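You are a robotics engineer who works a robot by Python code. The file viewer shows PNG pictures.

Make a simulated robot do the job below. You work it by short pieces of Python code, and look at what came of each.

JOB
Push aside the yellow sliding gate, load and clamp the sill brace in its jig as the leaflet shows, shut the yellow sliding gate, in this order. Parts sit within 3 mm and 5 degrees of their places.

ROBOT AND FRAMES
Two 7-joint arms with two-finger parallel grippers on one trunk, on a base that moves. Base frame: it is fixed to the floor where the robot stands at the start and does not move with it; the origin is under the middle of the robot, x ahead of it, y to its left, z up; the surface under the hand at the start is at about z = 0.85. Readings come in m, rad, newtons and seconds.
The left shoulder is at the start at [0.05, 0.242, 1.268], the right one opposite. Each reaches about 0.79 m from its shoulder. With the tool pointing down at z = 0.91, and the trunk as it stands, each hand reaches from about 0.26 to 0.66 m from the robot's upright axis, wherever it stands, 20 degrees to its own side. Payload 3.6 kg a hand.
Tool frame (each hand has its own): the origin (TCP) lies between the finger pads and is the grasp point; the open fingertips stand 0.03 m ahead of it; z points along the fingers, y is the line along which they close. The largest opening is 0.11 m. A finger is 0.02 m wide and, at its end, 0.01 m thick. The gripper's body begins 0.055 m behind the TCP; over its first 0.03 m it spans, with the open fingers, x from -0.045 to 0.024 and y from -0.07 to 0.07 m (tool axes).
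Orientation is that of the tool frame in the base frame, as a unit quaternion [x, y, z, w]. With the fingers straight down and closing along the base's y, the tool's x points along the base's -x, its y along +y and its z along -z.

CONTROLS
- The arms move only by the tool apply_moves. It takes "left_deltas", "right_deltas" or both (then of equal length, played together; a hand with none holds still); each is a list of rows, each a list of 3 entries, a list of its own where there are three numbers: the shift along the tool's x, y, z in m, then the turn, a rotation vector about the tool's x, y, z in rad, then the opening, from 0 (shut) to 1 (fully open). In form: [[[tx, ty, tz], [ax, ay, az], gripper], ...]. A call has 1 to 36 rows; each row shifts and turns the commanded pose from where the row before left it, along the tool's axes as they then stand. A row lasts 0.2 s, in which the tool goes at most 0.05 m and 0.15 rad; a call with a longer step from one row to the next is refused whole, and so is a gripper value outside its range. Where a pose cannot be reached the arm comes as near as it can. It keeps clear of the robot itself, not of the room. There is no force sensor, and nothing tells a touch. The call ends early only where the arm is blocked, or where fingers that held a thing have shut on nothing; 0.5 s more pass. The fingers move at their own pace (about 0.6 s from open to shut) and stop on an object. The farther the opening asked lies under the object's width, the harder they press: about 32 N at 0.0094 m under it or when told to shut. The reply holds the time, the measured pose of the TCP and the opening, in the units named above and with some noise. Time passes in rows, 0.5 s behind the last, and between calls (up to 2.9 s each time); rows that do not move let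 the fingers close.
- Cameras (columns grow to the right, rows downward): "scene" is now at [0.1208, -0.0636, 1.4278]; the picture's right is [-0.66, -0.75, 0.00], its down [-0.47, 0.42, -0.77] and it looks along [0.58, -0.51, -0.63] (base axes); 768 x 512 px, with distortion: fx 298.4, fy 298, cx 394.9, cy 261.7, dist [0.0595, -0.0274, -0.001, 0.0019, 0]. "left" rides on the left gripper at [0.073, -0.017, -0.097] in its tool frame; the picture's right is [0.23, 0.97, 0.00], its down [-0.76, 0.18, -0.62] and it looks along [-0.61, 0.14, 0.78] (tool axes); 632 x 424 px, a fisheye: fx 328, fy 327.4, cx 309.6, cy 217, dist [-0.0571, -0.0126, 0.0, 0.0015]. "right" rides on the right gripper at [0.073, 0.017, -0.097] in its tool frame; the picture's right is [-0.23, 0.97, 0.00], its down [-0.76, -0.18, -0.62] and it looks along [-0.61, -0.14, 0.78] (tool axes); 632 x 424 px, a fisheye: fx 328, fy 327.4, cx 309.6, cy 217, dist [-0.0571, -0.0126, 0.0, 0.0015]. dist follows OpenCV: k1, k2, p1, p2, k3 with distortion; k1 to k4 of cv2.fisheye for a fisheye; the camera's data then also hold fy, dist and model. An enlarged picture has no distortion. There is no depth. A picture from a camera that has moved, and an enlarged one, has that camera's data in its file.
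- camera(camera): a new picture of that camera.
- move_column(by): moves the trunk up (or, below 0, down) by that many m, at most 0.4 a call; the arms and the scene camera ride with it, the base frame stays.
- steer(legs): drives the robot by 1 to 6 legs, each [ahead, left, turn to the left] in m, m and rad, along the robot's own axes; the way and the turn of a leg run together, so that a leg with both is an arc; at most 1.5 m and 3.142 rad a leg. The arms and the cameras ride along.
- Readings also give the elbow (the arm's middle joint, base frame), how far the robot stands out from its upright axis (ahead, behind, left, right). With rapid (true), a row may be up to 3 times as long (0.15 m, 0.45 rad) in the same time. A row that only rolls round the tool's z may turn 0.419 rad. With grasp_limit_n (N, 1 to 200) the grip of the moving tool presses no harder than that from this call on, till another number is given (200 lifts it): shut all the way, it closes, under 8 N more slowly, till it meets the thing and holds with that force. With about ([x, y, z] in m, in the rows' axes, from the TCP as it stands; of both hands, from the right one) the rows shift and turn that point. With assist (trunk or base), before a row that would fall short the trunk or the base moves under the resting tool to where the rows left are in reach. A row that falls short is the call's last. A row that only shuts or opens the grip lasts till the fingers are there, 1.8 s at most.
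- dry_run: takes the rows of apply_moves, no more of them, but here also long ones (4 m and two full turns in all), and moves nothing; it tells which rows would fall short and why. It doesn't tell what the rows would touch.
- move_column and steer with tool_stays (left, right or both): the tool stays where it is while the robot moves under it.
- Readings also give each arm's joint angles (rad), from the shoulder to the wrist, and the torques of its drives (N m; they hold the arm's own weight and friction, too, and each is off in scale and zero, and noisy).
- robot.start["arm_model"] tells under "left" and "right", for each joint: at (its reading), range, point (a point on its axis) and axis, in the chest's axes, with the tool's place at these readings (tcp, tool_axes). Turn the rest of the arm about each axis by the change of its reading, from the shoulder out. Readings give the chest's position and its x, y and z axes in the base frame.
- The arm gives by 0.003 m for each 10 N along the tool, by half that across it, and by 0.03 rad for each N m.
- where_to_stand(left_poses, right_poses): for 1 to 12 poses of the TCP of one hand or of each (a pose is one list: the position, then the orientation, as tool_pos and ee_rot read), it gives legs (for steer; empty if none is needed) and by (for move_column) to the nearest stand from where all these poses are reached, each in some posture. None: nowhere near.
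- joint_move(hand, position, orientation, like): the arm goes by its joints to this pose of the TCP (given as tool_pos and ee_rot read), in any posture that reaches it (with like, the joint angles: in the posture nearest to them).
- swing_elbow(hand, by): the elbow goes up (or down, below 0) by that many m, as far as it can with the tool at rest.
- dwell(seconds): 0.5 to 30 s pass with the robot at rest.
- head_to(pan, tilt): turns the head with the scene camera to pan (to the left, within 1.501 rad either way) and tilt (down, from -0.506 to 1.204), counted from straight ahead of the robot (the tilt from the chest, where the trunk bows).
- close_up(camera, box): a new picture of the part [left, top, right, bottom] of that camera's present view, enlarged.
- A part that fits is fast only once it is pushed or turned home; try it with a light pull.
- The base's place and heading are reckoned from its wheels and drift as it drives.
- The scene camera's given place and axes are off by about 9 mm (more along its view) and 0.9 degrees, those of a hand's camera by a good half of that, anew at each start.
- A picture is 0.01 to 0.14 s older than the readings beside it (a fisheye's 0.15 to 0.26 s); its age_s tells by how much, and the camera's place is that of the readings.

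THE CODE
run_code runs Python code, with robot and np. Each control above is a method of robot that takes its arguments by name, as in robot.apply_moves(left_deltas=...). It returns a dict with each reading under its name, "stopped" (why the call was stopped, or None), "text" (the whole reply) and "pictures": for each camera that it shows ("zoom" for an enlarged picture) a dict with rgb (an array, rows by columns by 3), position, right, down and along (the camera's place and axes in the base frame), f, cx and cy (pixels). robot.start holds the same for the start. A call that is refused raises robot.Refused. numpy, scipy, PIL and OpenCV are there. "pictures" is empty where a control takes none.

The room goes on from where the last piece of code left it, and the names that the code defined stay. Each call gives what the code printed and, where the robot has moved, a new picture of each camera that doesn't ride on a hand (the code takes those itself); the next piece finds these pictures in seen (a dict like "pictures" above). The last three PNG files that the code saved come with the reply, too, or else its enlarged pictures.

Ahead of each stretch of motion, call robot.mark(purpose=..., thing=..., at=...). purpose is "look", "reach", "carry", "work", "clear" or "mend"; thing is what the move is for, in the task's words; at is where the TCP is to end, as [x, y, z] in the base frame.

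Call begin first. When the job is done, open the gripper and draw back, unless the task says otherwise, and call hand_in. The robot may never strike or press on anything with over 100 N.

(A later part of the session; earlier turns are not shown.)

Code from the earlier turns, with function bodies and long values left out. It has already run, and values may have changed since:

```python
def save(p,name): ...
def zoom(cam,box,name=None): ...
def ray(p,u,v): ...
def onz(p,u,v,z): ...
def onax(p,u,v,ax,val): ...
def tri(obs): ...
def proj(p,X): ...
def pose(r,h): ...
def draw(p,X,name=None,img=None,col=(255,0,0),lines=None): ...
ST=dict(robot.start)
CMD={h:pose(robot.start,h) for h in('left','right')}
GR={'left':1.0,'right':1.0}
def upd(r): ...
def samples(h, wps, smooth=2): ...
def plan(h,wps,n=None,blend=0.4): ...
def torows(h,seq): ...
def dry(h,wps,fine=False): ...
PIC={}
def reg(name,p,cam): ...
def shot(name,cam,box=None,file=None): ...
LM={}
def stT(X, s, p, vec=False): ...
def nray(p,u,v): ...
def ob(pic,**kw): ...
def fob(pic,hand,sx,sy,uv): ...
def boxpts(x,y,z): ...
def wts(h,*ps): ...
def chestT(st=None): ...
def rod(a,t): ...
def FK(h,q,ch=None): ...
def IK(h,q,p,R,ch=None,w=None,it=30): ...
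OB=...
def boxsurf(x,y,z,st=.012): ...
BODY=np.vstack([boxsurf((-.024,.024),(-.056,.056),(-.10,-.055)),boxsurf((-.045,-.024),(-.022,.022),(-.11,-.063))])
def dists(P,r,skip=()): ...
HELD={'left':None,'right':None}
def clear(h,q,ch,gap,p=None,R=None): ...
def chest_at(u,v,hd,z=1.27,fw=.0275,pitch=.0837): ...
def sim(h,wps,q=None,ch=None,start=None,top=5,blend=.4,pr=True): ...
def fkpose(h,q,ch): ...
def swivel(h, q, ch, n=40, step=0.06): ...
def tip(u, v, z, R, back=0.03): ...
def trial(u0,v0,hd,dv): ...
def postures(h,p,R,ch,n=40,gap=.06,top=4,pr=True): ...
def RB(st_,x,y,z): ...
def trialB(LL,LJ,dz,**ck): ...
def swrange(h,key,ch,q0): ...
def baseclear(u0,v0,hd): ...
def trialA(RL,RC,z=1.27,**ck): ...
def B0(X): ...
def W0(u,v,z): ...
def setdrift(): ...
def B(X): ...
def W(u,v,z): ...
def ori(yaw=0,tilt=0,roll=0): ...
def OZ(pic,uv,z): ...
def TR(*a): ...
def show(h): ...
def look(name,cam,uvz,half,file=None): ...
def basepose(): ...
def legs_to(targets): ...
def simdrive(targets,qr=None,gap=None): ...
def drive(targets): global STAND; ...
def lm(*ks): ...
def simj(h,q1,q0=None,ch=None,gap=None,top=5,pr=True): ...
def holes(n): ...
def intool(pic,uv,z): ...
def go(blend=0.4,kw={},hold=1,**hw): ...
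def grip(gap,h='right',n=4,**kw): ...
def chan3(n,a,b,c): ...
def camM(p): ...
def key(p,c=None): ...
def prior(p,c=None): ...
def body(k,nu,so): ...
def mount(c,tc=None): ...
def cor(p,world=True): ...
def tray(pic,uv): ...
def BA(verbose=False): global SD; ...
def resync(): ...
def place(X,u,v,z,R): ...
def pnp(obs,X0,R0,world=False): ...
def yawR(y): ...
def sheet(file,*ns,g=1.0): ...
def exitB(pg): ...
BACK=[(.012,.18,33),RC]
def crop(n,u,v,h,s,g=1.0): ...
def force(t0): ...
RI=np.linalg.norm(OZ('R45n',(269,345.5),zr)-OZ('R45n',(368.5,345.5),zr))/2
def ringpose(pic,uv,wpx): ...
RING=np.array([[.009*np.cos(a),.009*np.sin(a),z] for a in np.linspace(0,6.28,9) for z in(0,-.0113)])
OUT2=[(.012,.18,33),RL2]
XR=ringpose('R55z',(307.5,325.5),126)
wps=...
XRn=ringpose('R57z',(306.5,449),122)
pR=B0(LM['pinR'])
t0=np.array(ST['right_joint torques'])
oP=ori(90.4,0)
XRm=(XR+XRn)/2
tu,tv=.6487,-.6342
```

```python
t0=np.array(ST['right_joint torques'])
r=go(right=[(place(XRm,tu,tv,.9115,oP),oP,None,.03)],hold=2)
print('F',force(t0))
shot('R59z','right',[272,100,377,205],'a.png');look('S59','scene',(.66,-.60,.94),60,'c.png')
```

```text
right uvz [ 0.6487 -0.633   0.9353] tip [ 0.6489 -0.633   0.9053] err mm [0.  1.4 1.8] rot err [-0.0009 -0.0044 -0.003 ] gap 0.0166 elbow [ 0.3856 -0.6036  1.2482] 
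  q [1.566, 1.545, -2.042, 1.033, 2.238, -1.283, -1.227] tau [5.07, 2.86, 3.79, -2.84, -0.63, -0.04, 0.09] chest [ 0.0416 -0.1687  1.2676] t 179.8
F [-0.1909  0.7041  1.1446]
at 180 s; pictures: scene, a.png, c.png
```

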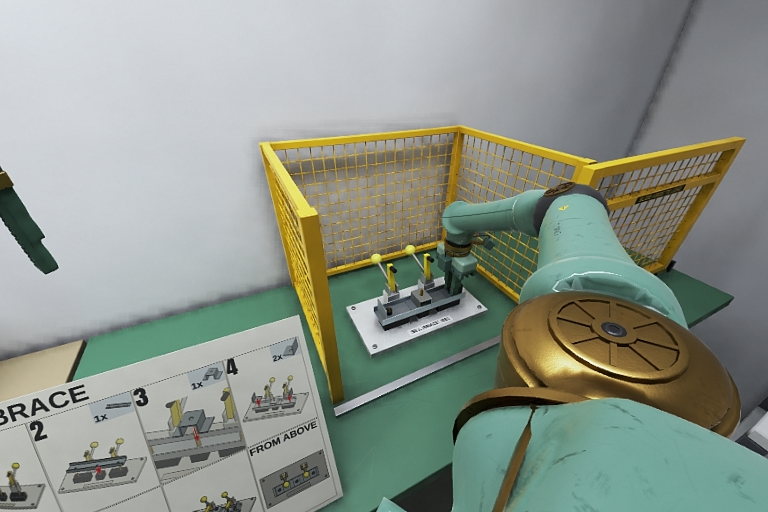

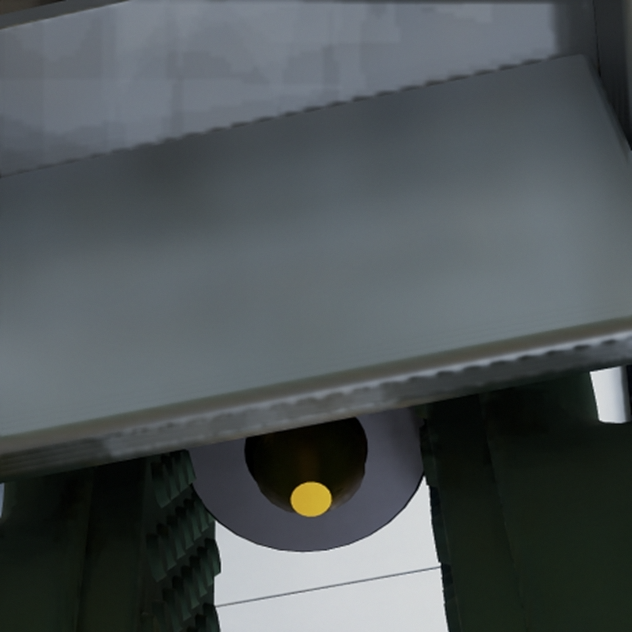

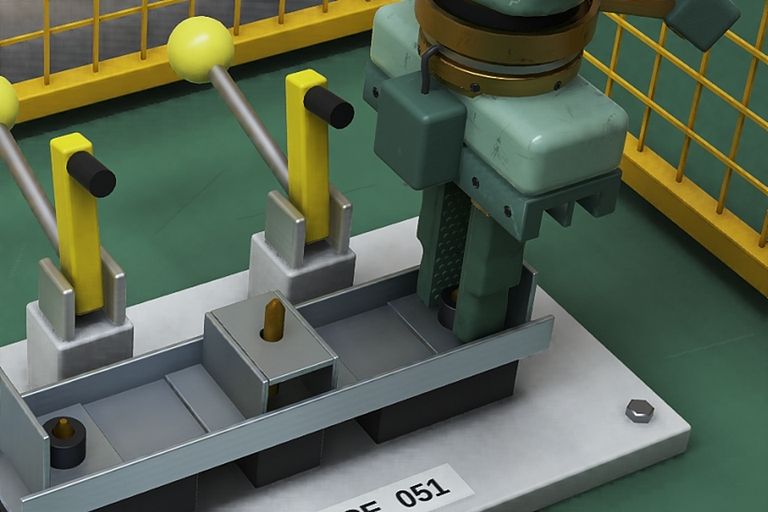

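```python
bp=basepose();oT=ori(25,10)
P1=place(XRm,tu,tv,.9098,oP)
ex=[(place(XRm,tu,tv,.958,oP),oP,None,.12),(place(XRm,tu-.012,tv+.004,.99,oP),oP,None,.2),(place(XR,.575,-.58,1.08,ori(65,4)),ori(65,4),.03,.25),(RB(bp,.155,-.475,1.205),oT,.036,.25)]
keep=HELD['right'];HELD['right']=None;g0=GR['right'];GR['right']=.0235/.11
q=sim('right',ex,start=(P1,oP),top=8);simdrive(OUT2,q,.036);GR['right']=g0
r=go(right=[(P1,oP,None,.02)],hold=0);print('F',force(t0))
shot('R60z','right',[272,100,377,205],'a.png')
```

```text
right 14 rows ikerr 0.0001 dq 0.24 q [ 1.45  2.42 -0.97  2.4   2.61 -1.93  0.84] margin [1.23 0.15 0.53 0.11 0.25 0.86 1.77] elbow [ 0.136  -0.663   1.3262] 
     fingers-angR 6@0, body-padR 9@0, fingers-pinR 11@0, fingers-chan 11@0, fingers-blocks 12@0, body-armR 13@0, fingers-postR 30@0, fingers-padR 31@0
drive end [ 0.038  0.205 65.   ] base clear 0.035 [(('right', 'fingers', 'leaf'), 0.057), (('right', 'body', 'cageL'), 0.066), (('right', 'fingers', 'cageL'), 0.08), (('right', 'flange', 'cageL'), 0.09)]
right uvz [ 0.6487 -0.633   0.935 ] tip [ 0.6489 -0.633   0.905 ] err mm [0.  1.4 3.2] rot err [-0.0009 -0.0044 -0.003 ] gap 0.0166 elbow [ 0.3854 -0.605   1.2516] 
  q [1.562, 1.543, -2.042, 1.03, 2.241, -1.279, -1.23] tau [5.11, 2.83, 3.16, -2.44, -0.56, -0.18, 0.08] chest [ 0.041  -0.1689  1.268 ] t 180.5
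F [0.7108 0.2417 1.7385]
at 181 s; pictures: scene, a.png
```

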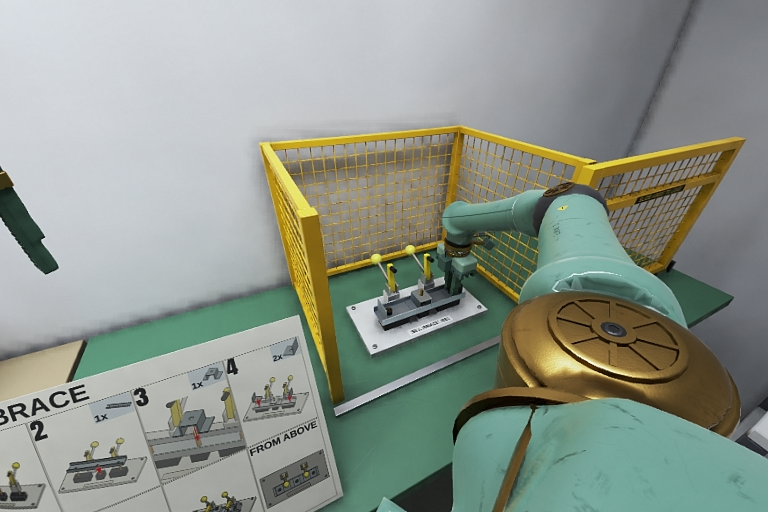

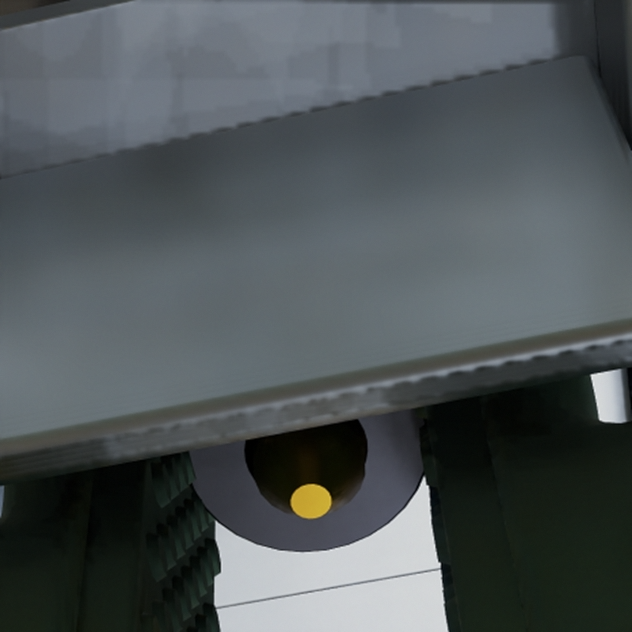

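```python
robot.mark(purpose='clear',thing='second ring',at=list(map(float,ex[-1][0])))
grip(.0235,n=3)
r=go(right=ex,hold=0)
look('S61','scene',(.66,-.54,.92),60,'a.png')
look('R61','right',(.65,-.58,.92),60,'b.png')
```

```text
stopped None
right uvz [ 0.6475 -0.6345  0.9335] tip [ 0.6476 -0.6345  0.9035] err mm [-1.2 -0.1  1.7] rot err [-0.0009 -0.0044 -0.003 ] gap 0.0235 elbow [ 0.3887 -0.6081  1.2477] 
  q [1.56, 1.541, -2.046, 1.026, 2.243, -1.276, -1.234] tau [6.07, 1.33, 4.3, -1.93, -0.07, 0.02, 0.06] chest [ 0.0415 -0.1691  1.2675] t 181.7
right uvz [ 0.4046 -0.4992  1.2049] tip [ 0.4096 -0.4971  1.1754] err mm [-0.6  1.  -0.1] rot err [-0.0025 -0.0078  0.0005] gap 0.0344 elbow [ 0.1409 -0.6644  1.317 ] 
  q [1.501, 2.402, -0.986, 2.417, 2.618, -1.979, 0.885] tau [-3.05, 1.16, 4.25, -2.42, 0.01, 0.18, 0.03] chest [ 0.0404 -0.1702  1.2702] t 184.9
at 185 s; pictures: scene, a.png, b.png
```

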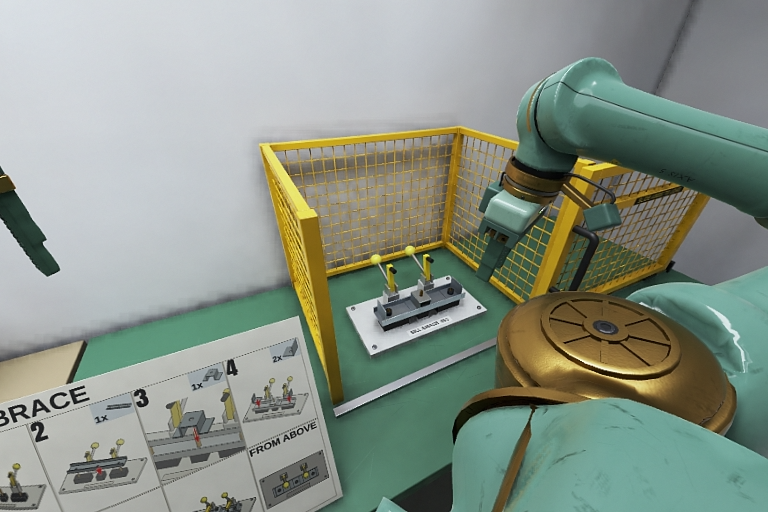

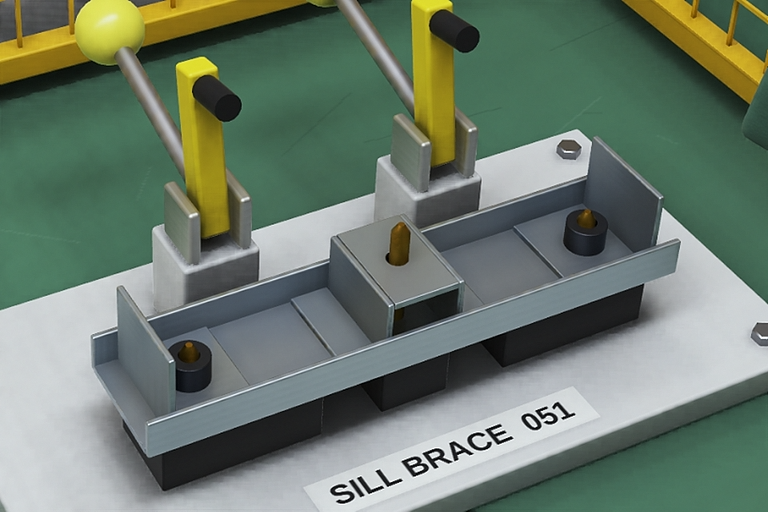

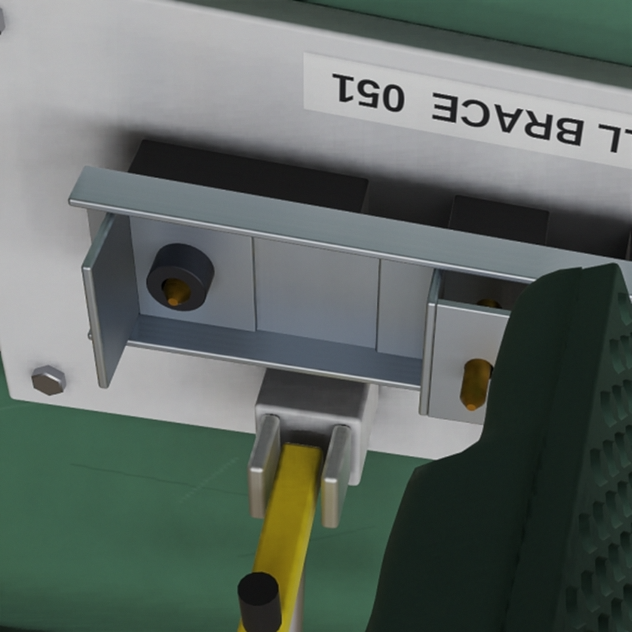

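```python
simdrive(OUT2,None,.036)
robot.mark(purpose='reach',thing='third ring',at=list(map(float,tip(.5905,.159,.855,ori(25,-14)))))
r=drive(OUT2);setdrift()
shot('R62w','right',None,'a.png');look('S62','scene',(.508,.195,1.10),70,'b.png');look('R62c','right',(.5905,.159,.861),55,'c.png')
for k in ('leafTL','leafTR','ringC'):
    print(k,B0(LM[k]),[np.round(proj(cor(p),LM[k]).mean(0),1) for p in('R62w','S62','R62c')])
```

```text
drive end [ 0.038  0.205 65.   ] base clear 0.035 [(('right', 'fingers', 'leaf'), 0.058), (('right', 'body', 'cageL'), 0.067), (('right', 'fingers', 'cageL'), 0.081), (('right', 'flange', 'cageL'), 0.092)]
stopped None base [ 0.0391  0.2066 65.041 ] stand 8
right uvz [0.5334 0.1466 1.2051] tip [0.5364 0.1511 1.1756] err mm [0. 0. 0.] rot err [0. 0. 0.] gap 0.0344 elbow [ 0.3966 -0.1359  1.3175] 
  q [1.499, 2.402, -0.988, 2.414, 2.62, -1.979, 0.883] tau [-2.95, 1.98, 4.1, -2.23, -0.09, 0.16, 0.0] chest [0.0505 0.2322 1.2696] t 189.2
leafTL [0.5091 0.194  1.114 ] [array([398.3, 114.9]), array([395.3, 217.9]), array([905.9, 770.5])]
leafTR [ 0.504  -0.2262  1.1141] [array([588.6, 511.5]), array([2018.3,  355.2]), array([ 8947.5, 10232.5])]
ringC [0.5904 0.1581 0.8633] [array([282.4,  42.1]), array([397.1, 539.5]), array([331.8, 364.2])]
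at 189 s; pictures: scene, a.png, b.png, c.png
```

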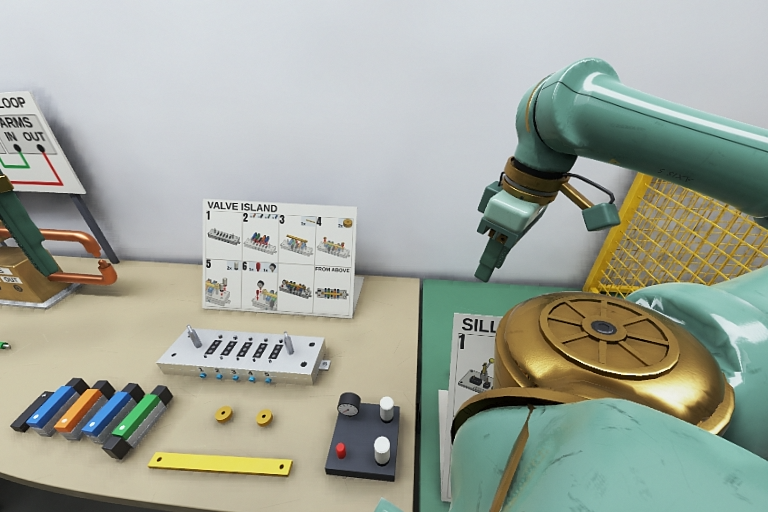

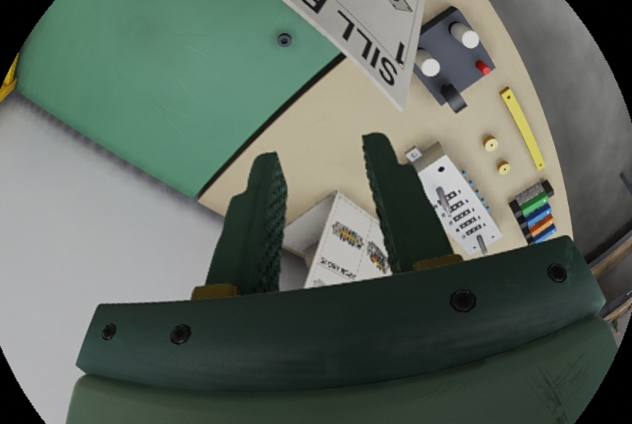

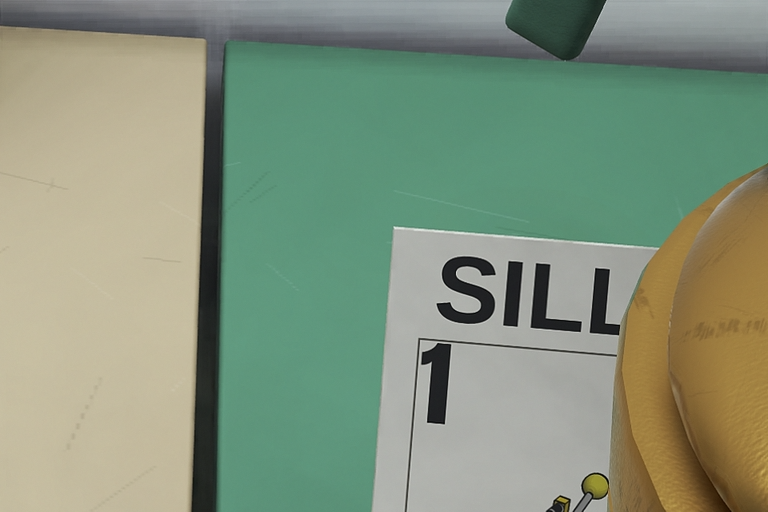

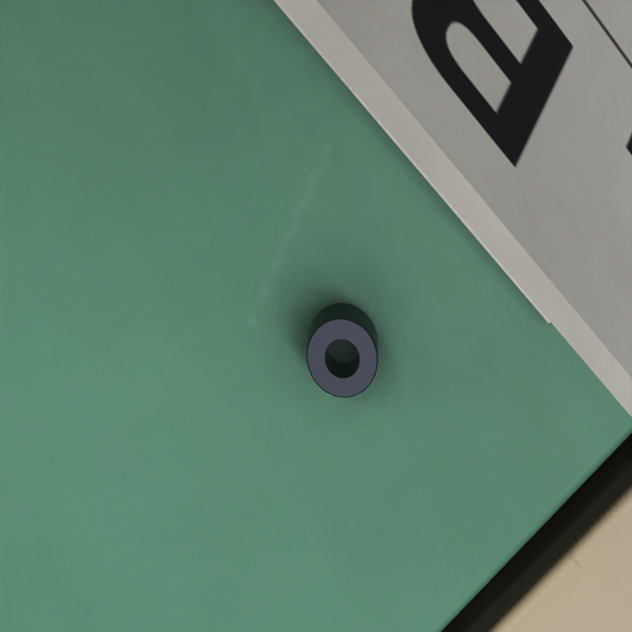

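```python
ob('S62',leafTL=(394,227.5));ob('R62c',ringC=(342,358.5));ob('R62w',leafTL=(404,111));BA();setdrift();resync()
print(basepose());cC=OZ('R62c',(342,358.5),.8613);print(cC,B0(LM['ringC']),B0(LM['leafTL']))
print('easel back edge',OZ('R62c',(548,322),.852),OZ('R62c',(275,0),.852))
oC=ori(25,-14)
wps=[(tip(.66,.15,1.16,oC),oC,None,.25),(tip(.64,.16,.99,oC),oC,None,.22),(tip(cC[0]+.007,cC[1]+.003,.885,oC),oC,None,.15)]
q=sim('right',wps,top=8);print(dry('right',wps,True)['text'])
q=sim('right',wps+[(tip(cC[0],cC[1],.855,oC),oC,None,.06)],top=8)
print(OB)
```

```text
rms 0.63 [(('R11b', -1, 1), 2.9, 0.8), (('S17', 'bMFL'), 2.5, 1.7), (('S17', 'bMFR'), 2.2, 1.5), (('R17w', 'pinR'), 1.9, 1.3), (('S17', 'bRFL'), 1.9, 1.3)]
true-cmd mm [ 0.4 -1.3  0.1] rot [-0.0004 -0.0001 -0.0011] tip [0.5406 0.1491 1.1757]
[ 0.0432  0.2084 64.7635]
[0.5921 0.1586 0.8613] [0.5911 0.1579 0.8648] [0.509 0.194 1.114]
easel back edge [0.5518 0.1927 0.852 ] [0.5507 0.1031 0.852 ]
right 15 rows ikerr 0.0000 dq 0.15 q [ 0.99  1.78 -1.63  1.86  2.02 -1.21  1.02] margin [1.5  0.19 0.94 0.13 0.12 0.74 1.79] elbow [ 0.5505 -0.0105  1.2895] 
     fingers-table 33@14, cam-leaf 37@11, fingers-leaf 57@0, fore-leaf 62@14, body-beige 65@14, fingers-beige 74@14, wrist-leaf 93@14, elbow-cageL 95@0
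every row is in reach
every row is in reach
right 18 rows ikerr 0.0002 dq 0.14 q [ 0.96  1.73 -1.69  1.83  1.97 -1.1   1.  ] margin [1.5  0.19 0.88 0.13 0.12 0.74 1.79] elbow [ 0.557  -0.0001  1.2782] 
     fingers-table 3@17, cam-leaf 37@12, fore-leaf 50@17, body-beige 51@17, fingers-leaf 57@0, fingers-beige 72@17, body-table 82@17, flange-beige 86@17
{'table': ((0.314, -1.4, 0.78), (0.98, 1.6, 0.85)), 'wall': ((0.99, -2, 0), (1.2, 2, 3)), 'cageL': ((0.505, -0.278, 0.85), (0.952, -0.25, 1.274)), 'cageR': ((0.498, -0.825, 0.85), (0.948, -0.795, 1.274)), 'cageB': ((0.922, -0.825, 0.85), (0.952, -0.25, 1.274)), 'gate': ((0.472, -1.36, 0.85), (0.5, -0.772, 1.274)), 'handle': ((0.42, -0.8, 0.98), (0.48, -0.775, 1.16)), 'side': ((-1.2, -1.8, 0), (0.125, -0.93, 0.88)), 'plate': ((0.577, -0.717, 0.85), (0.762, -0.36, 0.866)), 'blocks': ((0.63, -0.655, 0.85), (0.67, -0.421, 0.8955)), 'beige': ((0.4, 0.255, 0.85), (0.55, 0.38, 0.93)), 'leaf2': ((0.7, 0.4, 0.85), (0.9, 0.95, 1.14)), 'postL': ((0.7, -0.4995, 0.85), (0.742, -0.46549999999999997, 0.93)), 'postR': ((0.7, -0.6106, 0.85), (0.742, -0.5766, 0.93)), 'chan': ((0.62, -0.665, 0.85), (0.678, -0.413, 0.897)), 'hat': ((0.625, -0.5565, 0.85), (0.673, -0.5215, 0.928)), 'angL': ((0.624, -0.4275, 0.85), (0.672, -0.424, 0.937)), 'angR': ((0.625, -0.654, 0.85), (0.673, -0.651, 0.937)), 'rib': ((0.4, -0.03, 0.85), (0.55, 0.0, 1.0)), 'valve': ((0.55, 0.42, 0.85), (0.7, 0.9, 0.95))}
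at 189 s; pictures: scene
```

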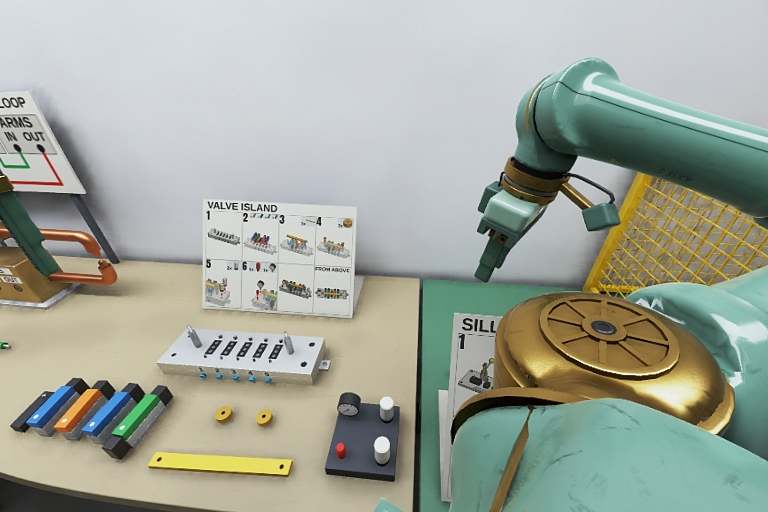

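```python
r=go(right=wps,hold=2)
look('R63n','right',tuple(cC),50,'a.png');shot('R63w','right',None,'b.png')
print(proj(cor('R63n'),W0(*cC)).mean(0))
```

```text
right uvz [0.6045 0.1635 0.9135] tip [0.5978 0.1603 0.8844] err mm [-1.1 -1.2 -0.6] rot err [-0.0016  0.0054  0.0008] gap 0.0344 elbow [ 0.5509 -0.0057  1.2936] 
  q [0.932, 1.78, -1.583, 1.866, 2.033, -1.201, 1.011] tau [3.67, 9.76, 4.53, 0.27, 0.09, -0.06, 0.06] chest [0.0549 0.2344 1.2694] t 192.7
[310.1109 335.7187]
at 193 s; pictures: scene, a.png, b.png
```

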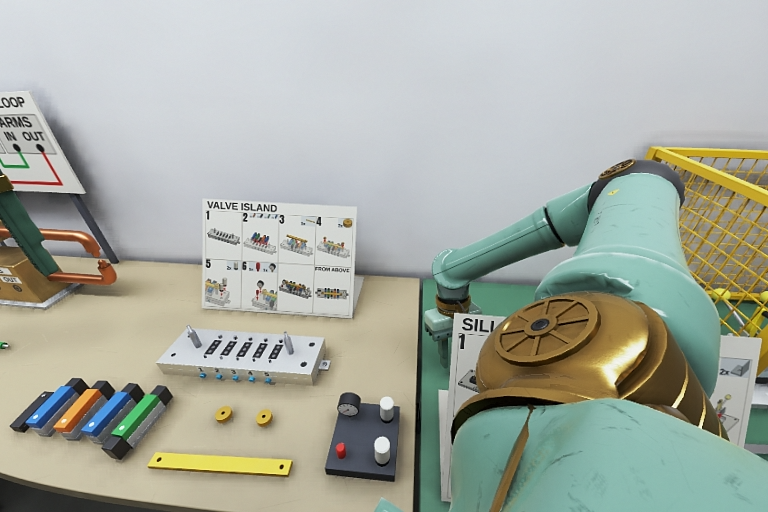

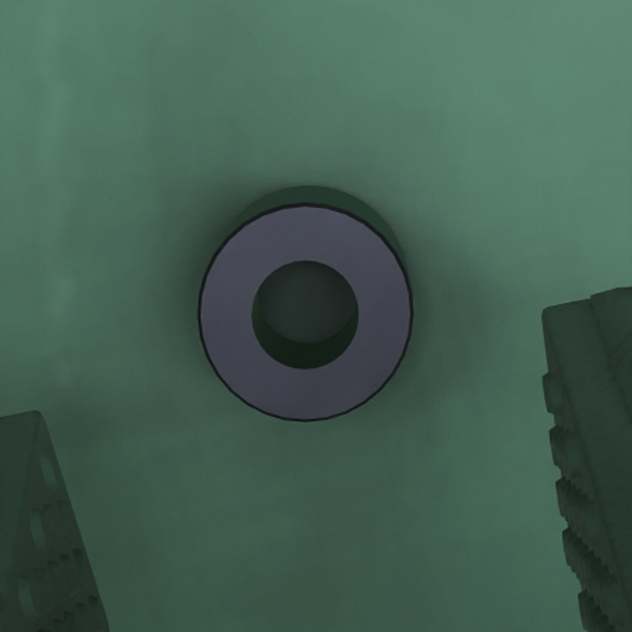

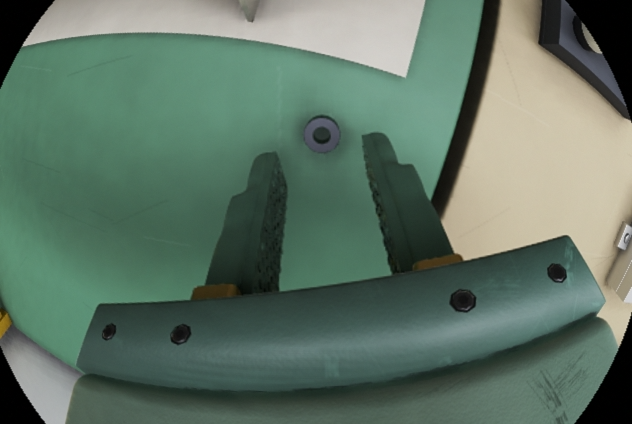

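```python
ob('R63n',ringC=(305,315));BA();setdrift();resync()
cC=OZ('R63n',(305,315),.8613);print(cC,B0(LM['ringC']));oC=ori(25,-14)
r=go(right=[(tip(cC[0],cC[1],.8548,oC),oC,None,.06)])
grip(0,n=4)
robot.mark(purpose='carry',thing='third ring',at=list(map(float,W(.6487,-.534,.96))))
r=go(right=[(tip(cC[0]+.007,cC[1]+.003,.885,oC),oC,None,.08)],hold=2)
shot('R64z','right',[272,120,377,225],'a.png')
```

```text
rms 0.63 [(('R11b', -1, 1), 2.9, 0.8), (('S17', 'bMFL'), 2.5, 1.7), (('S17', 'bMFR'), 2.2, 1.5), (('R17w', 'pinR'), 1.9, 1.3), (('S17', 'bRFL'), 1.9, 1.3)]
true-cmd mm [-0.8 -1.  -0.8] rot [-0.0015  0.0056  0.0013] tip [0.5985 0.1607 0.8842]
[0.5914 0.1579 0.8613] [0.5906 0.1578 0.8657]
right uvz [0.5986 0.1628 0.8842] tip [0.5921 0.1597 0.8551] err mm [0.6 1.9 0.3] rot err [-0.0009 -0.0031 -0.0004] gap 0.0344 elbow [0.5577 0.003  1.2782] 
  q [0.895, 1.73, -1.634, 1.841, 1.963, -1.091, 1.0] tau [3.15, 9.68, 3.96, 0.27, 0.03, -0.04, 0.07] chest [0.0553 0.2341 1.2694] t 194.0
stopped None
right uvz [0.5984 0.1625 0.8837] tip [0.5919 0.1594 0.8546] err mm [ 0.4  1.5 -0.2] rot err [-0.0009 -0.0031 -0.0004] gap 0.0169 elbow [0.5577 0.003  1.2782] 
  q [0.894, 1.73, -1.634, 1.841, 1.962, -1.087, 1.0] tau [3.45, 9.53, 3.78, 0.06, 0.12, -0.05, 0.05] chest [0.0553 0.2341 1.2694] t 195.2
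right uvz [0.6068 0.1658 0.9152] tip [0.6003 0.1627 0.8861] err mm [1.9 1.9 1.1] rot err [-0.0009 -0.0031 -0.0004] gap 0.0169 elbow [ 0.5506 -0.009   1.293 ] 
  q [0.974, 1.784, -1.614, 1.873, 2.021, -1.21, 1.023] tau [2.82, 8.35, 4.68, 0.05, 0.0, 0.0, 0.08] chest [0.0553 0.234  1.27  ] t 196.5
at 197 s; pictures: scene, a.png
```

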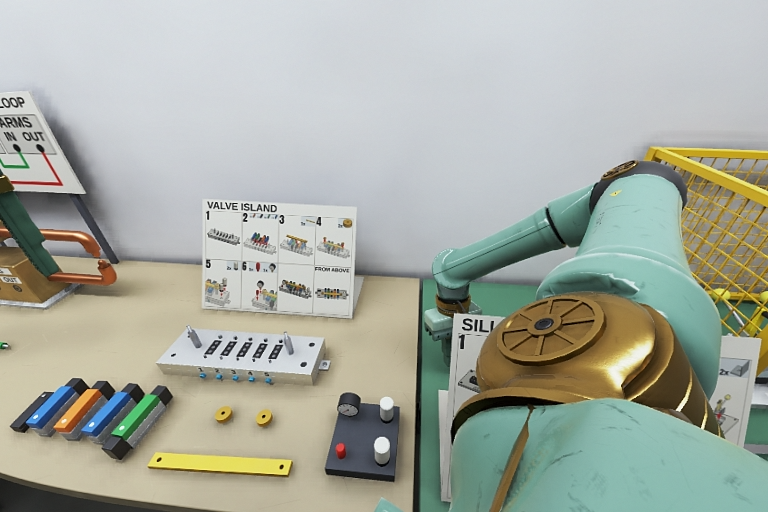

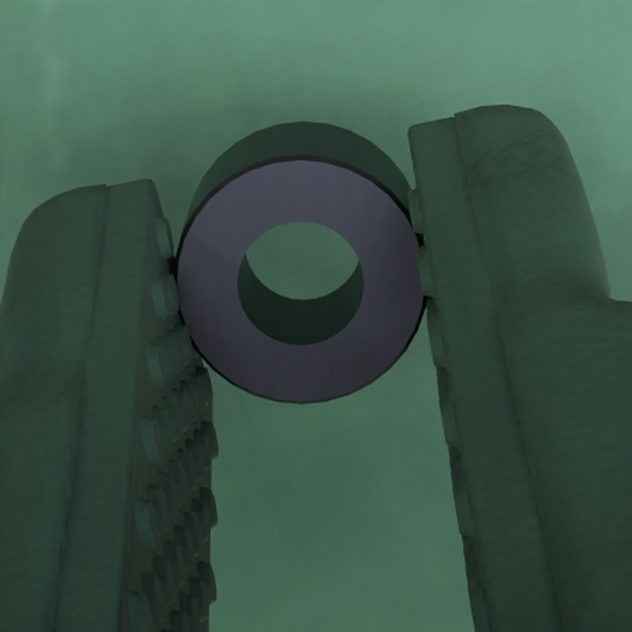

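```python
XR=ringpose('R64z',(300.3,283.3),125.5);print(XR)
qq=cor('R64z',False)
def ringedges(X,tilt):
    Rr=ori(0,tilt).inv()*yawR(0);a=np.linspace(0,2*np.pi,180);out=[]
    for r_,z in((RI,0),(RI,-.0113),(.009,0),(.009,-.0113)):
        pts=X+Rr.apply(np.c_[r_*np.cos(a),r_*np.sin(a),z+0*a]);uv=proj(qq,pts);out.append((round(uv[:,1].min(),1),round(uv[:,1].max(),1)))
    return out
for t in(-10,-14,-18): print(t,ringedges(XR,t))
print('obs bore 221.5..345, bottom bore max 299.5, outer 157..404, bottom outer min 122')
HELD['right']=XR+(ori(0,-14).inv()*yawR(0)).apply(RING)
bp=basepose();oT=ori(57,0)
wps=[(tip(.64,.16,.99,oC),oC,None,.2),(tip(.655,.15,1.17,oC),oC,None,.25),(RB(bp,.155,-.485,1.222),oT,None,.22)]
for t in (0,5,10):
    wps[-1]=(RB(bp,.155,-.48,1.222),ori(57,t),None,.22)
    q=sim('right',wps);print(dry('right',wps,True)['text']);simdrive(BACK,q,.0169)
```

```text
[ 0.0022 -0.      0.0241]
-10 [(np.float64(222.5), np.float64(342.1)), (np.float64(175.2), np.float64(288.1)), (np.float64(158.3), np.float64(400.4)), (np.float64(114.8), np.float64(343.2))]
-14 [(np.float64(221.3), np.float64(343.6)), (np.float64(184.3), np.float64(298.9)), (np.float64(156.0), np.float64(403.5)), (np.float64(123.3), np.float64(355.2))]
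-18 [(np.float64(220.4), np.float64(344.7)), (np.float64(193.8), np.float64(309.7)), (np.float64(154.4), np.float64(406.0)), (np.float64(132.5), np.float64(367.0))]
obs bore 221.5..345, bottom bore max 299.5, outer 157..404, bottom outer min 122
right 13 rows ikerr 0.0002 dq 0.17 q [ 1.31  2.32 -0.86  2.3   2.79 -2.15  0.99] margin [1.66 0.25 0.97 0.21 0.07 0.68 1.75] elbow [ 0.427  -0.1159  1.3528] 
     cam-leaf 36@1, fingers-table 42@0, fore-leaf 67@0, body-beige 74@0, held-leaf 74@12
every row is in reach
every row is in reach
drive end [ 0.02  -0.185 33.   ] base clear 0.030 [(('right', 'body', 'cageL'), 0.053), (('right', 'held', 'leaf'), 0.068), (('right', 'fingers', 'leaf'), 0.075), (('right', 'flange', 'cageL'), 0.078)]
right 14 rows ikerr 0.0002 dq 0.16 q [ 1.4   2.34 -0.9   2.33  2.74 -2.1   0.95] margin [1.57 0.22 0.97 0.18 0.09 0.7  1.76] elbow [ 0.4173 -0.1254  1.3366] 
     cam-leaf 37@1, fingers-table 41@0, fore-leaf 66@0, body-beige 73@0, held-leaf 74@13
every row is in reach
every row is in reach
drive end [ 0.02  -0.185 33.   ] base clear 0.030 [(('right', 'body', 'cageL'), 0.059), (('right', 'held', 'leaf'), 0.067), (('right', 'fingers', 'leaf'), 0.074), (('right', 'fingers', 'cageL'), 0.083)]
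right 14 rows ikerr 0.0001 dq 0.17 q [ 1.49  2.37 -0.93  2.36  2.69 -2.06  0.91] margin [1.48 0.19 0.97 0.15 0.09 0.7  1.76] elbow [ 0.4074 -0.1338  1.3194] 
     cam-leaf 36@1, fingers-table 42@0, fore-leaf 66@0, body-beige 73@0, held-leaf 75@13
every row is in reach
every row is in reach
drive end [ 0.02  -0.185 33.   ] base clear 0.030 [(('right', 'body', 'cageL'), 0.065), (('right', 'held', 'leaf'), 0.067), (('right', 'fingers', 'leaf'), 0.074), (('right', 'fingers', 'cageL'), 0.081)]
at 197 s; pictures: scene
```

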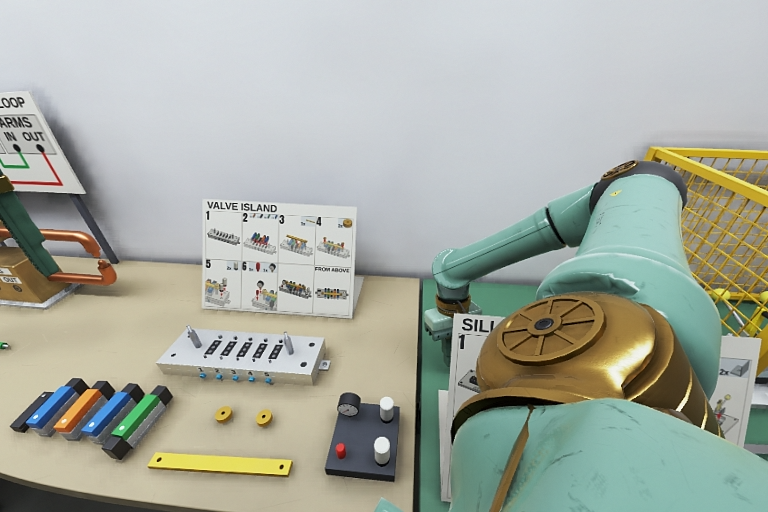

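```python
r=go(right=wps,hold=0)
if not r['stopped']:
    simdrive(BACK,None,.0169)
    r=drive(BACK);setdrift()
    look('S65','scene',(.66,-.53,.90),95,'a.png');shot('R65z','right',[140,80,330,270],'b.png')
    for k in ('boltFL','boltFR','boltBR','boltBL','pinM','labL','labR','ballL','ballR'):
        print(k,np.round(proj(cor('R65z'),LM[k]).mean(0),1),np.round(proj(cor('S65'),LM[k]).mean(0),1))
```

```text
right uvz [0.5427 0.1422 1.2232] tip [0.5457 0.1465 1.1937] err mm [-0.9 -0.2  1.2] rot err [-0.0013 -0.0058 -0.0009] gap 0.0169 elbow [ 0.4059 -0.1328  1.3198] 
  q [1.48, 2.382, -0.92, 2.367, 2.695, -2.049, 0.911] tau [-3.7, 1.38, 4.43, -2.78, 0.0, 0.07, 0.06] chest [0.0549 0.2344 1.2696] t 199.7
drive end [ 0.02  -0.185 33.   ] base clear 0.030 [(('right', 'body', 'cageL'), 0.067), (('right', 'held', 'leaf'), 0.068), (('right', 'fingers', 'leaf'), 0.075), (('right', 'fingers', 'cageL'), 0.082)]
stopped None base [ 0.0208 -0.1888 32.5971] stand 9
right uvz [ 0.4105 -0.5103  1.2219] tip [ 0.4154 -0.508   1.1924] err mm [0. 0. 0.] rot err [0. 0. 0.] gap 0.0169 elbow [ 0.1506 -0.6706  1.3238] 
  q [1.489, 2.382, -0.927, 2.363, 2.693, -2.046, 0.906] tau [-3.51, 1.65, 4.68, -2.37, -0.1, 0.14, 0.1] chest [ 0.0461 -0.1732  1.2696] t 204.7
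boltFL [717.6 222. ] [218.6 440.4]
boltFR [114.5 120.1] [643.1 275.4]
boltBR [153.1 343.1] [517.8 157.7]
boltBL [646.1 406.3] [131.4 283.4]
pinM [413.  347.5] [410.9 208.2]
labL [557.  177.6] [364.1 399.4]
labR [308.7 135.7] [537.5 330.4]
ballL [478.9 559.2] [224.4  84.6]
ballR [301.6 542.3] [363.   47.9]
at 205 s; pictures: scene, a.png, b.png
```

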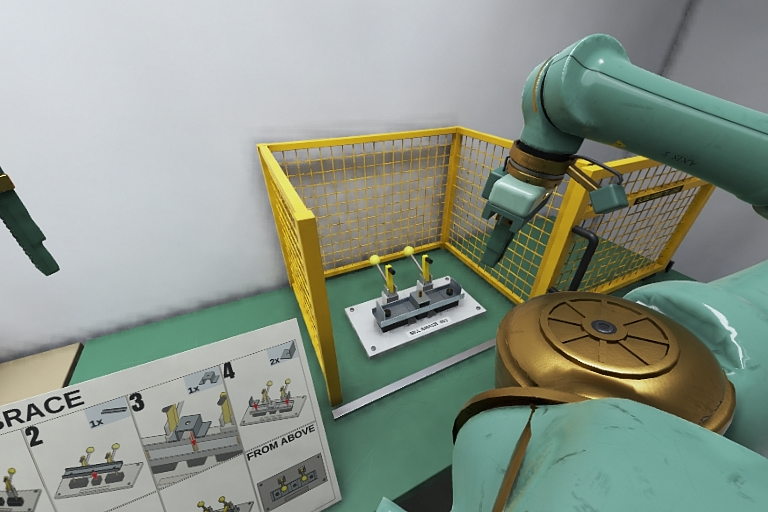

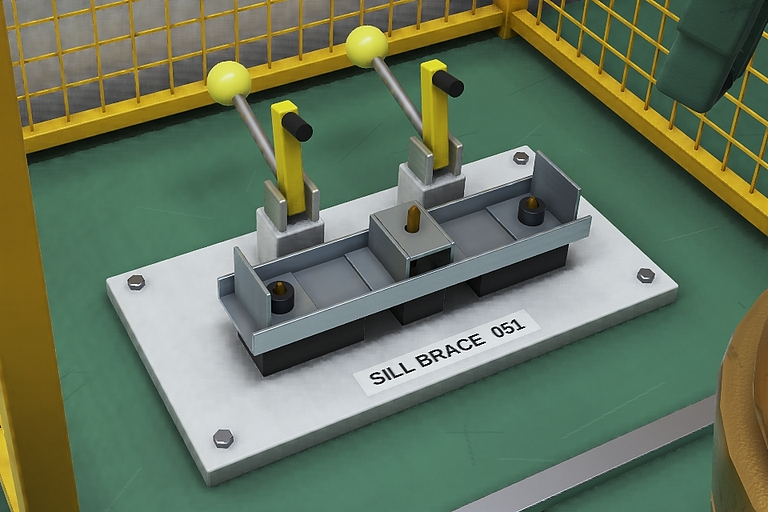

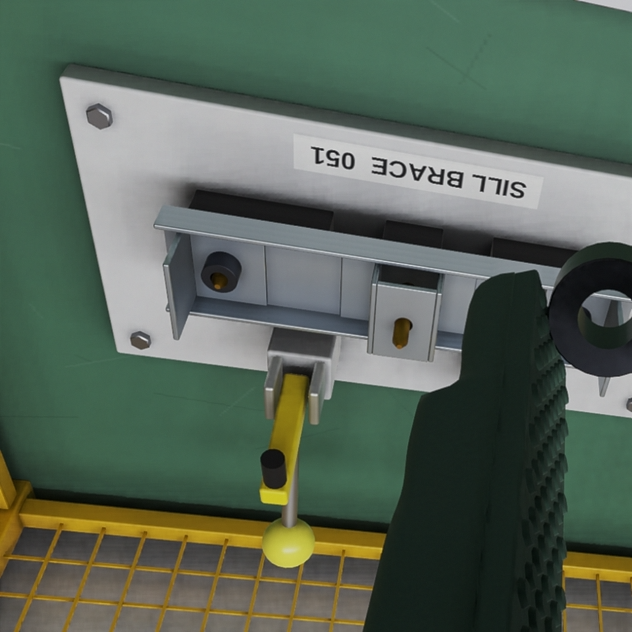

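```python
ob('S65',boltFL=(223.3,436.5),boltBL=(136,280.7),boltFR=(646.5,273.7),boltBR=(521.5,156.8),ballL=(228.7,83),ballR=(367,46.7))
ob('R65z',boltFR=(98.5,117),boltBR=(139.7,341.5),ballR=(288.5,543),labR=(295,135),labL=(544.5,178),pinM=(400.5,346.5));BA();setdrift();resync()
pM=B0(LM['pinM']);print(pM,basepose())
for yaw in (90.4,70,50):
    oP=ori(yaw,-14);om=ori((yaw+25)/2+5,-6)
    wps=[(place(XR,.575,-.53,1.08,om),om,None,.25),(place(XR,pM[0]-.004,pM[1],.995,oP),oP,None,.22),(place(XR,pM[0],pM[1],.978,oP),oP,None,.1),(place(XR,pM[0],pM[1],.9625,oP),oP,None,.06)]
    print(yaw,dry('right',wps,False)['text'])
    q=sim('right',wps+[(place(XR,pM[0],pM[1],.939,oP),oP,None,.06)],top=10)
```

```text
rms 0.63 [(('R11b', -1, 1), 2.9, 0.8), (('S17', 'bMFL'), 2.5, 1.7), (('S17', 'bMFR'), 2.2, 1.5), (('R17w', 'pinR'), 1.9, 1.3), (('S17', 'bRFL'), 1.9, 1.3)]
true-cmd mm [ 0.4 -0.6 -0.2] rot [-0.0007 -0.0006  0.0004] tip [ 0.4148 -0.5038  1.1922]
[ 0.6484 -0.5393  0.9468] [ 0.0185 -0.1856 32.8293]
every row is in reach
90.4 every row is in reach
right 16 rows ikerr 0.0002 dq 0.17 q [ 1.39  1.5  -1.68  1.45  1.85 -1.58 -0.52] margin [1.42 0.22 0.88 0.17 0.2  0.73 2.12] elbow [ 0.401  -0.5942  1.2512] 
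     held-hat -0@15, fingers-hat 2@15, fingers-pinM 3@15, held-pinM 5@13, body-padL 13@15, body-armL 15@15, held-chan 31@15, fingers-chan 33@15, fingers-blocks 35@15, fingers-padL 39@15
every row is in reach
70 every row is in reach
right 13 rows ikerr 0.0001 dq 0.19 q [ 1.32  1.44 -1.59  1.34  1.95 -1.68 -0.21] margin [1.48 0.23 0.98 0.18 0.21 0.75 2.12] elbow [ 0.4116 -0.5835  1.2448] 
     held-hat -0@12, fingers-hat 2@12, fingers-pinM 4@12, held-pinM 5@10, body-padL 13@12, body-armL 24@12, held-chan 31@12, fingers-chan 33@12, fingers-blocks 35@12, body-padR 36@12
every row is in reach
50 every row is in reach
right 13 rows ikerr 0.0000 dq 0.17 q [ 1.25  1.4  -1.5   1.23  2.05 -1.76  0.08] margin [1.48 0.23 1.07 0.18 0.21 0.77 2.11] elbow [ 0.4193 -0.5747  1.238 ] 
     held-hat -0@12, fingers-hat 2@12, fingers-pinM 4@12, held-pinM 5@10, body-padL 14@12, body-armL 19@12, body-padR 26@12, held-chan 31@12, body-armR 31@12, fingers-chan 33@12
at 205 s; pictures: scene
```

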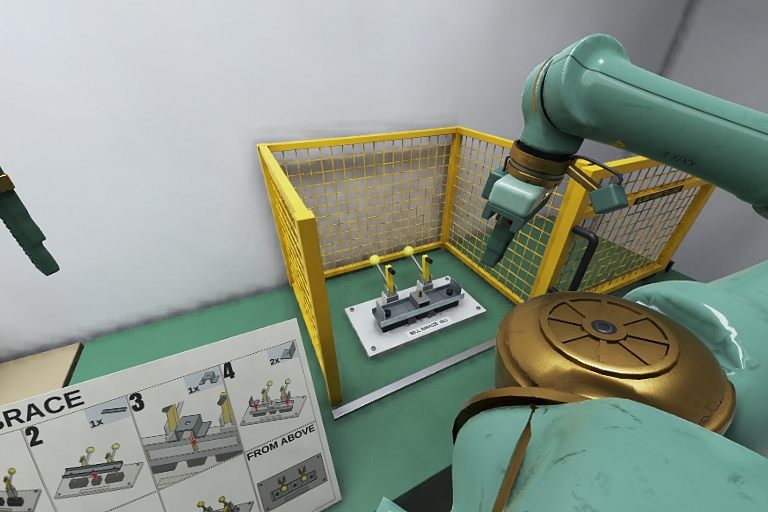

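```python
for yaw in (35,25,10,0):
    oP=ori(yaw,-14);om=ori((yaw+25)/2,-4)
    wps=[(place(XR,.575,-.53,1.08,om),om,None,.25),(place(XR,pM[0]-.004,pM[1],.995,oP),oP,None,.22),(place(XR,pM[0],pM[1],.978,oP),oP,None,.1),(place(XR,pM[0],pM[1],.9625,oP),oP,None,.06)]
    print(yaw);dry('right',wps,False)
    q=sim('right',wps+[(place(XR,pM[0],pM[1],.939,oP),oP,None,.06)],top=10)
print(np.round(np.array(BODY).min(0),3),np.round(np.array(BODY).max(0),3))
print(list(PIC.keys()))
import os;print(sorted(os.listdir('.')))
```

```text
35
every row is in reach
right 13 rows ikerr 0.0001 dq 0.19 q [ 1.22  1.38 -1.45  1.14  2.12 -1.8   0.29] margin [1.48 0.22 1.11 0.17 0.21 0.82 2.1 ] elbow [ 0.4235 -0.5696  1.2338] 
     held-hat -0@12, fingers-hat 2@12, fingers-pinM 4@12, held-pinM 5@10, body-padL 13@12, body-armL 20@12, body-padR 23@12, body-armR 24@12, held-chan 31@12, fingers-chan 33@12
25
every row is in reach
right 13 rows ikerr 0.0001 dq 0.21 q [ 1.19  1.36 -1.42  1.1   2.16 -1.82  0.43] margin [1.48 0.22 1.15 0.17 0.21 0.82 2.1 ] elbow [ 0.4251 -0.5672  1.2312] 
     held-hat -0@12, fingers-hat 2@12, fingers-pinM 4@12, held-pinM 5@10, body-padL 13@12, body-armR 17@12, body-armL 18@12, body-padR 19@12, held-chan 31@12, fingers-chan 33@12
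10
every row is in reach
right 13 rows ikerr 0.0001 dq 0.22 q [ 1.16  1.35 -1.37  1.03  2.22 -1.84  0.64] margin [1.49 0.22 1.2  0.17 0.21 0.82 2.07] elbow [ 0.4261 -0.5656  1.2282] 
     held-hat -0@12, fingers-hat 2@12, fingers-pinM 4@12, held-pinM 5@10, body-padR 10@12, body-armR 15@12, body-padL 15@12, body-armL 20@12, held-chan 31@12, fingers-chan 33@12
0
every row is in reach
right 13 rows ikerr 0.0002 dq 0.23 q [ 1.14  1.35 -1.34  1.    2.26 -1.84  0.77] margin [1.49 0.22 1.22 0.17 0.21 0.82 2.03] elbow [ 0.4256 -0.5659  1.2271] 
     held-hat -0@12, fingers-hat 2@12, fingers-pinM 4@12, held-pinM 5@10, body-padL 10@12, body-padR 10@12, body-armL 21@12, body-armR 22@12, held-chan 31@12, fingers-chan 33@12
[-0.045 -0.056 -0.11 ] [ 0.024  0.056 -0.055]
['S0', 'Sz1', 'Sz2', 'Sz3', 'Sf', 'L0', 'Lz1', 'Lz2', 'Lz3', 'Lz4', 'R0', 'Rz1', 'Rz2', 'Rz3', 'Rf1', 'Rf2', 'Lf1', 'Lf2', 'Slf1', 'Slf2', 'Sj0', 'Sn0', 'Rn0', 'Lc0', 'R1', 'S1', 'R1j', 'R1f', 'R1l', 'R1n', 'R2', 'R2f', 'R3', 'R3j', 'S3j', 'R3k', 'S3g', 'R3a', 'R3b', 'R3c', 'R3r', 'L3a', 'S3r', 'L3c', '_t', 'L3h', 'L3b', 'S3h', 'S3l', 'S4', 'S4a', 'S4j', 'S4l', 'S4n', 'R4a', 'R4b', 'S5', 'S5a', 'S5j', 'S5n', 'S5h', 'S6', 'R6', 'S6a', 'R6a', 'S6b', 'R6b', 'R6c', 'R7', 'R7w', 'R7c', 'R7a', 'R7b', 'S7a', 'R8', 'R8a', 'R8w', 'R9M', 'R9N', 'R9F', 'R10M', 'R10N', 'R10F', 'R10', 'S10', 'R11M', 'R11N', 'R11F', 'R11', 'R11a', 'R11b', 'R12M', 'R12N', 'R12F', 'R12a', 'R13M', 'R13N', 'R13F', 'R14M', 'R15M', 'R15N', 'R15F', 'R16', 'S16', 'R16h', 'R16b', 'S16l', 'R17', 'S17', 'R17w', 'R17a', 'R17b', 'R17r', 'R17M', 'R17F', 'R18M', 'R18N', 'R18F', 'S18', 'R19M', 'R19N', 'R19F', 'S19', 'R20', 'R20h', 'S20', 'R21h', 'R22h', 'R23', 'R23w', 'S23', 'R23h', 'R23F', 'R23b', 'R24h', 'R24w', 'S24', 'R25h', 'R25w', 'S25', 'R26', 'R26b', 'S26',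 'R27', 'R28b', 'R29', 'R29b', 'R29m', 'S29', 'R30b', 'S30', 'R31b', 'R31m', 'S32', 'R33', 'S33', 'R34', 'R34b', 'R35b', 'R36b', 'R37', 'S37', 'R37b', 'R38', 'R38b', 'R38m', 'S38', 'R39b', 'R39m', 'S39', 'R40b', 'R40m', 'S40', 'R41b', 'R41m', 'S41', 'R42b', 'S42', 'R42m', 'R43b', 'S43', 'R44b', 'S44', 'S44n', 'R45n', 'S45', 'R45', 'R46n', 'R47n', 'R48n', 'R48w', 'R48a', 'S48', 'R49n', 'R50n', 'R51n', 'R51l', 'S52', 'R53', 'S53', 'R54n', 'R54w', 'R55z', 'R55w', 'S56', 'R56w', 'R56z', 'S56h', 'R57z', 'R57b', 'S57', 'R58z', 'S58', 'R59z', 'S59', 'R60z', 'S61', 'R61', 'R62w', 'S62', 'R62c', 'R63n', 'R63w', 'R64z', 'S65', 'R65z']
['.link', '.mark', '.new', '.shown', 'a.png', 'b.png', 'c.png', 'now.json', 'pics', 'printed.txt']
at 205 s; pictures: scene
```

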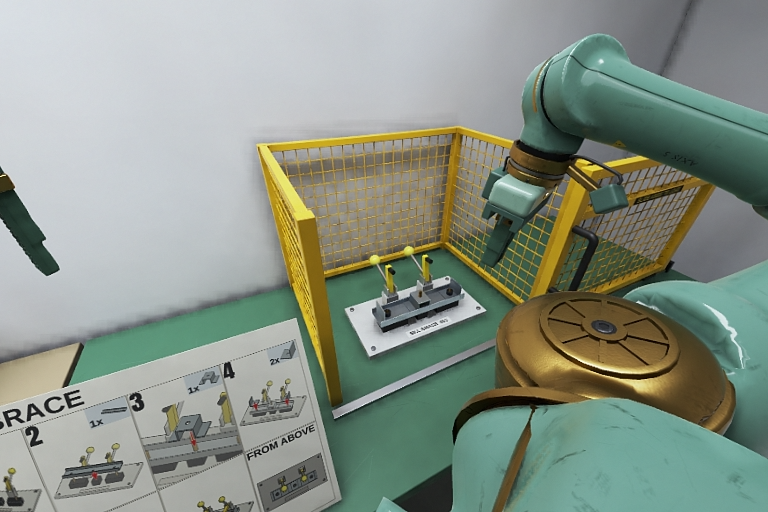

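```python
oP=ori(35,-14);om=ori(31,-4)
wps=[(place(XR,.575,-.53,1.08,om),om,None,.25),(place(XR,pM[0]-.004,pM[1],.995,oP),oP,None,.22),(place(XR,pM[0],pM[1],.978,oP),oP,None,.1),(place(XR,pM[0],pM[1],.9635,oP),oP,None,.06)]
r=go(right=wps,hold=2)
shot('R66z','right',[272,100,377,205],'a.png');shot('R66b','right',[100,10,540,290],'b.png');look('S66','scene',(.66,-.54,.96),60,'c.png')
for k in ('boltFL','boltFR','boltBR','boltBL','pinM','pinR','pinL','labL','labR','ballL'):
    print(k,[np.round(proj(cor(p),LM[k]).mean(0),1) for p in('R66z','R66b','S66')])
```

```text
right uvz [ 0.655  -0.5336  0.9867] tip [ 0.6491 -0.5377  0.9576] err mm [0.1 1.1 0.3] rot err [ 0.0015 -0.0033 -0.006 ] gap 0.0169 elbow [ 0.4211 -0.5741  1.2393] 
  q [1.229, 1.41, -1.388, 1.194, 2.143, -1.894, 0.358] tau [8.89, 6.94, 5.58, -0.21, -0.02, -0.21, 0.04] chest [ 0.0447 -0.1698  1.2702] t 207.3
boltFL [array([1744.2,  286.7]), array([526.5, 364.2]), array([ 94.2, 662.2])]
boltFR [array([-957.4, -991.7]), array([103.4, 164. ]), array([761.7, 405.9])]
boltBR [array([-1084.3,   380.9]), array([ 83.5, 378.9]), array([564.1, 220.5])]
boltBL [array([1029.3, 1192.6]), array([414.5, 506.1]), array([-43.5, 415.8])]
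pinM [array([298.8, 348. ]), array([300.1, 373.8]), array([396.9, 298.7])]
pinR [array([-677.7, -143.2]), array([147.2, 296.9]), array([582.4, 285.7])]
pinL [array([1175.6,  649.3]), array([437.4, 421. ]), array([183.3, 420.6])]
labL [array([1075.1, -114.7]), array([421.7, 301.3]), array([322.7, 598.8])]
labR [array([ -22.4, -636.9]), array([249.8, 219.5]), array([595.3, 491.5])]
ballL [array([ 184.9, 1848.4]), array([282.3, 608.8]), array([103.1, 103.9])]
at 207 s; pictures: scene, a.png, b.png, c.png
```

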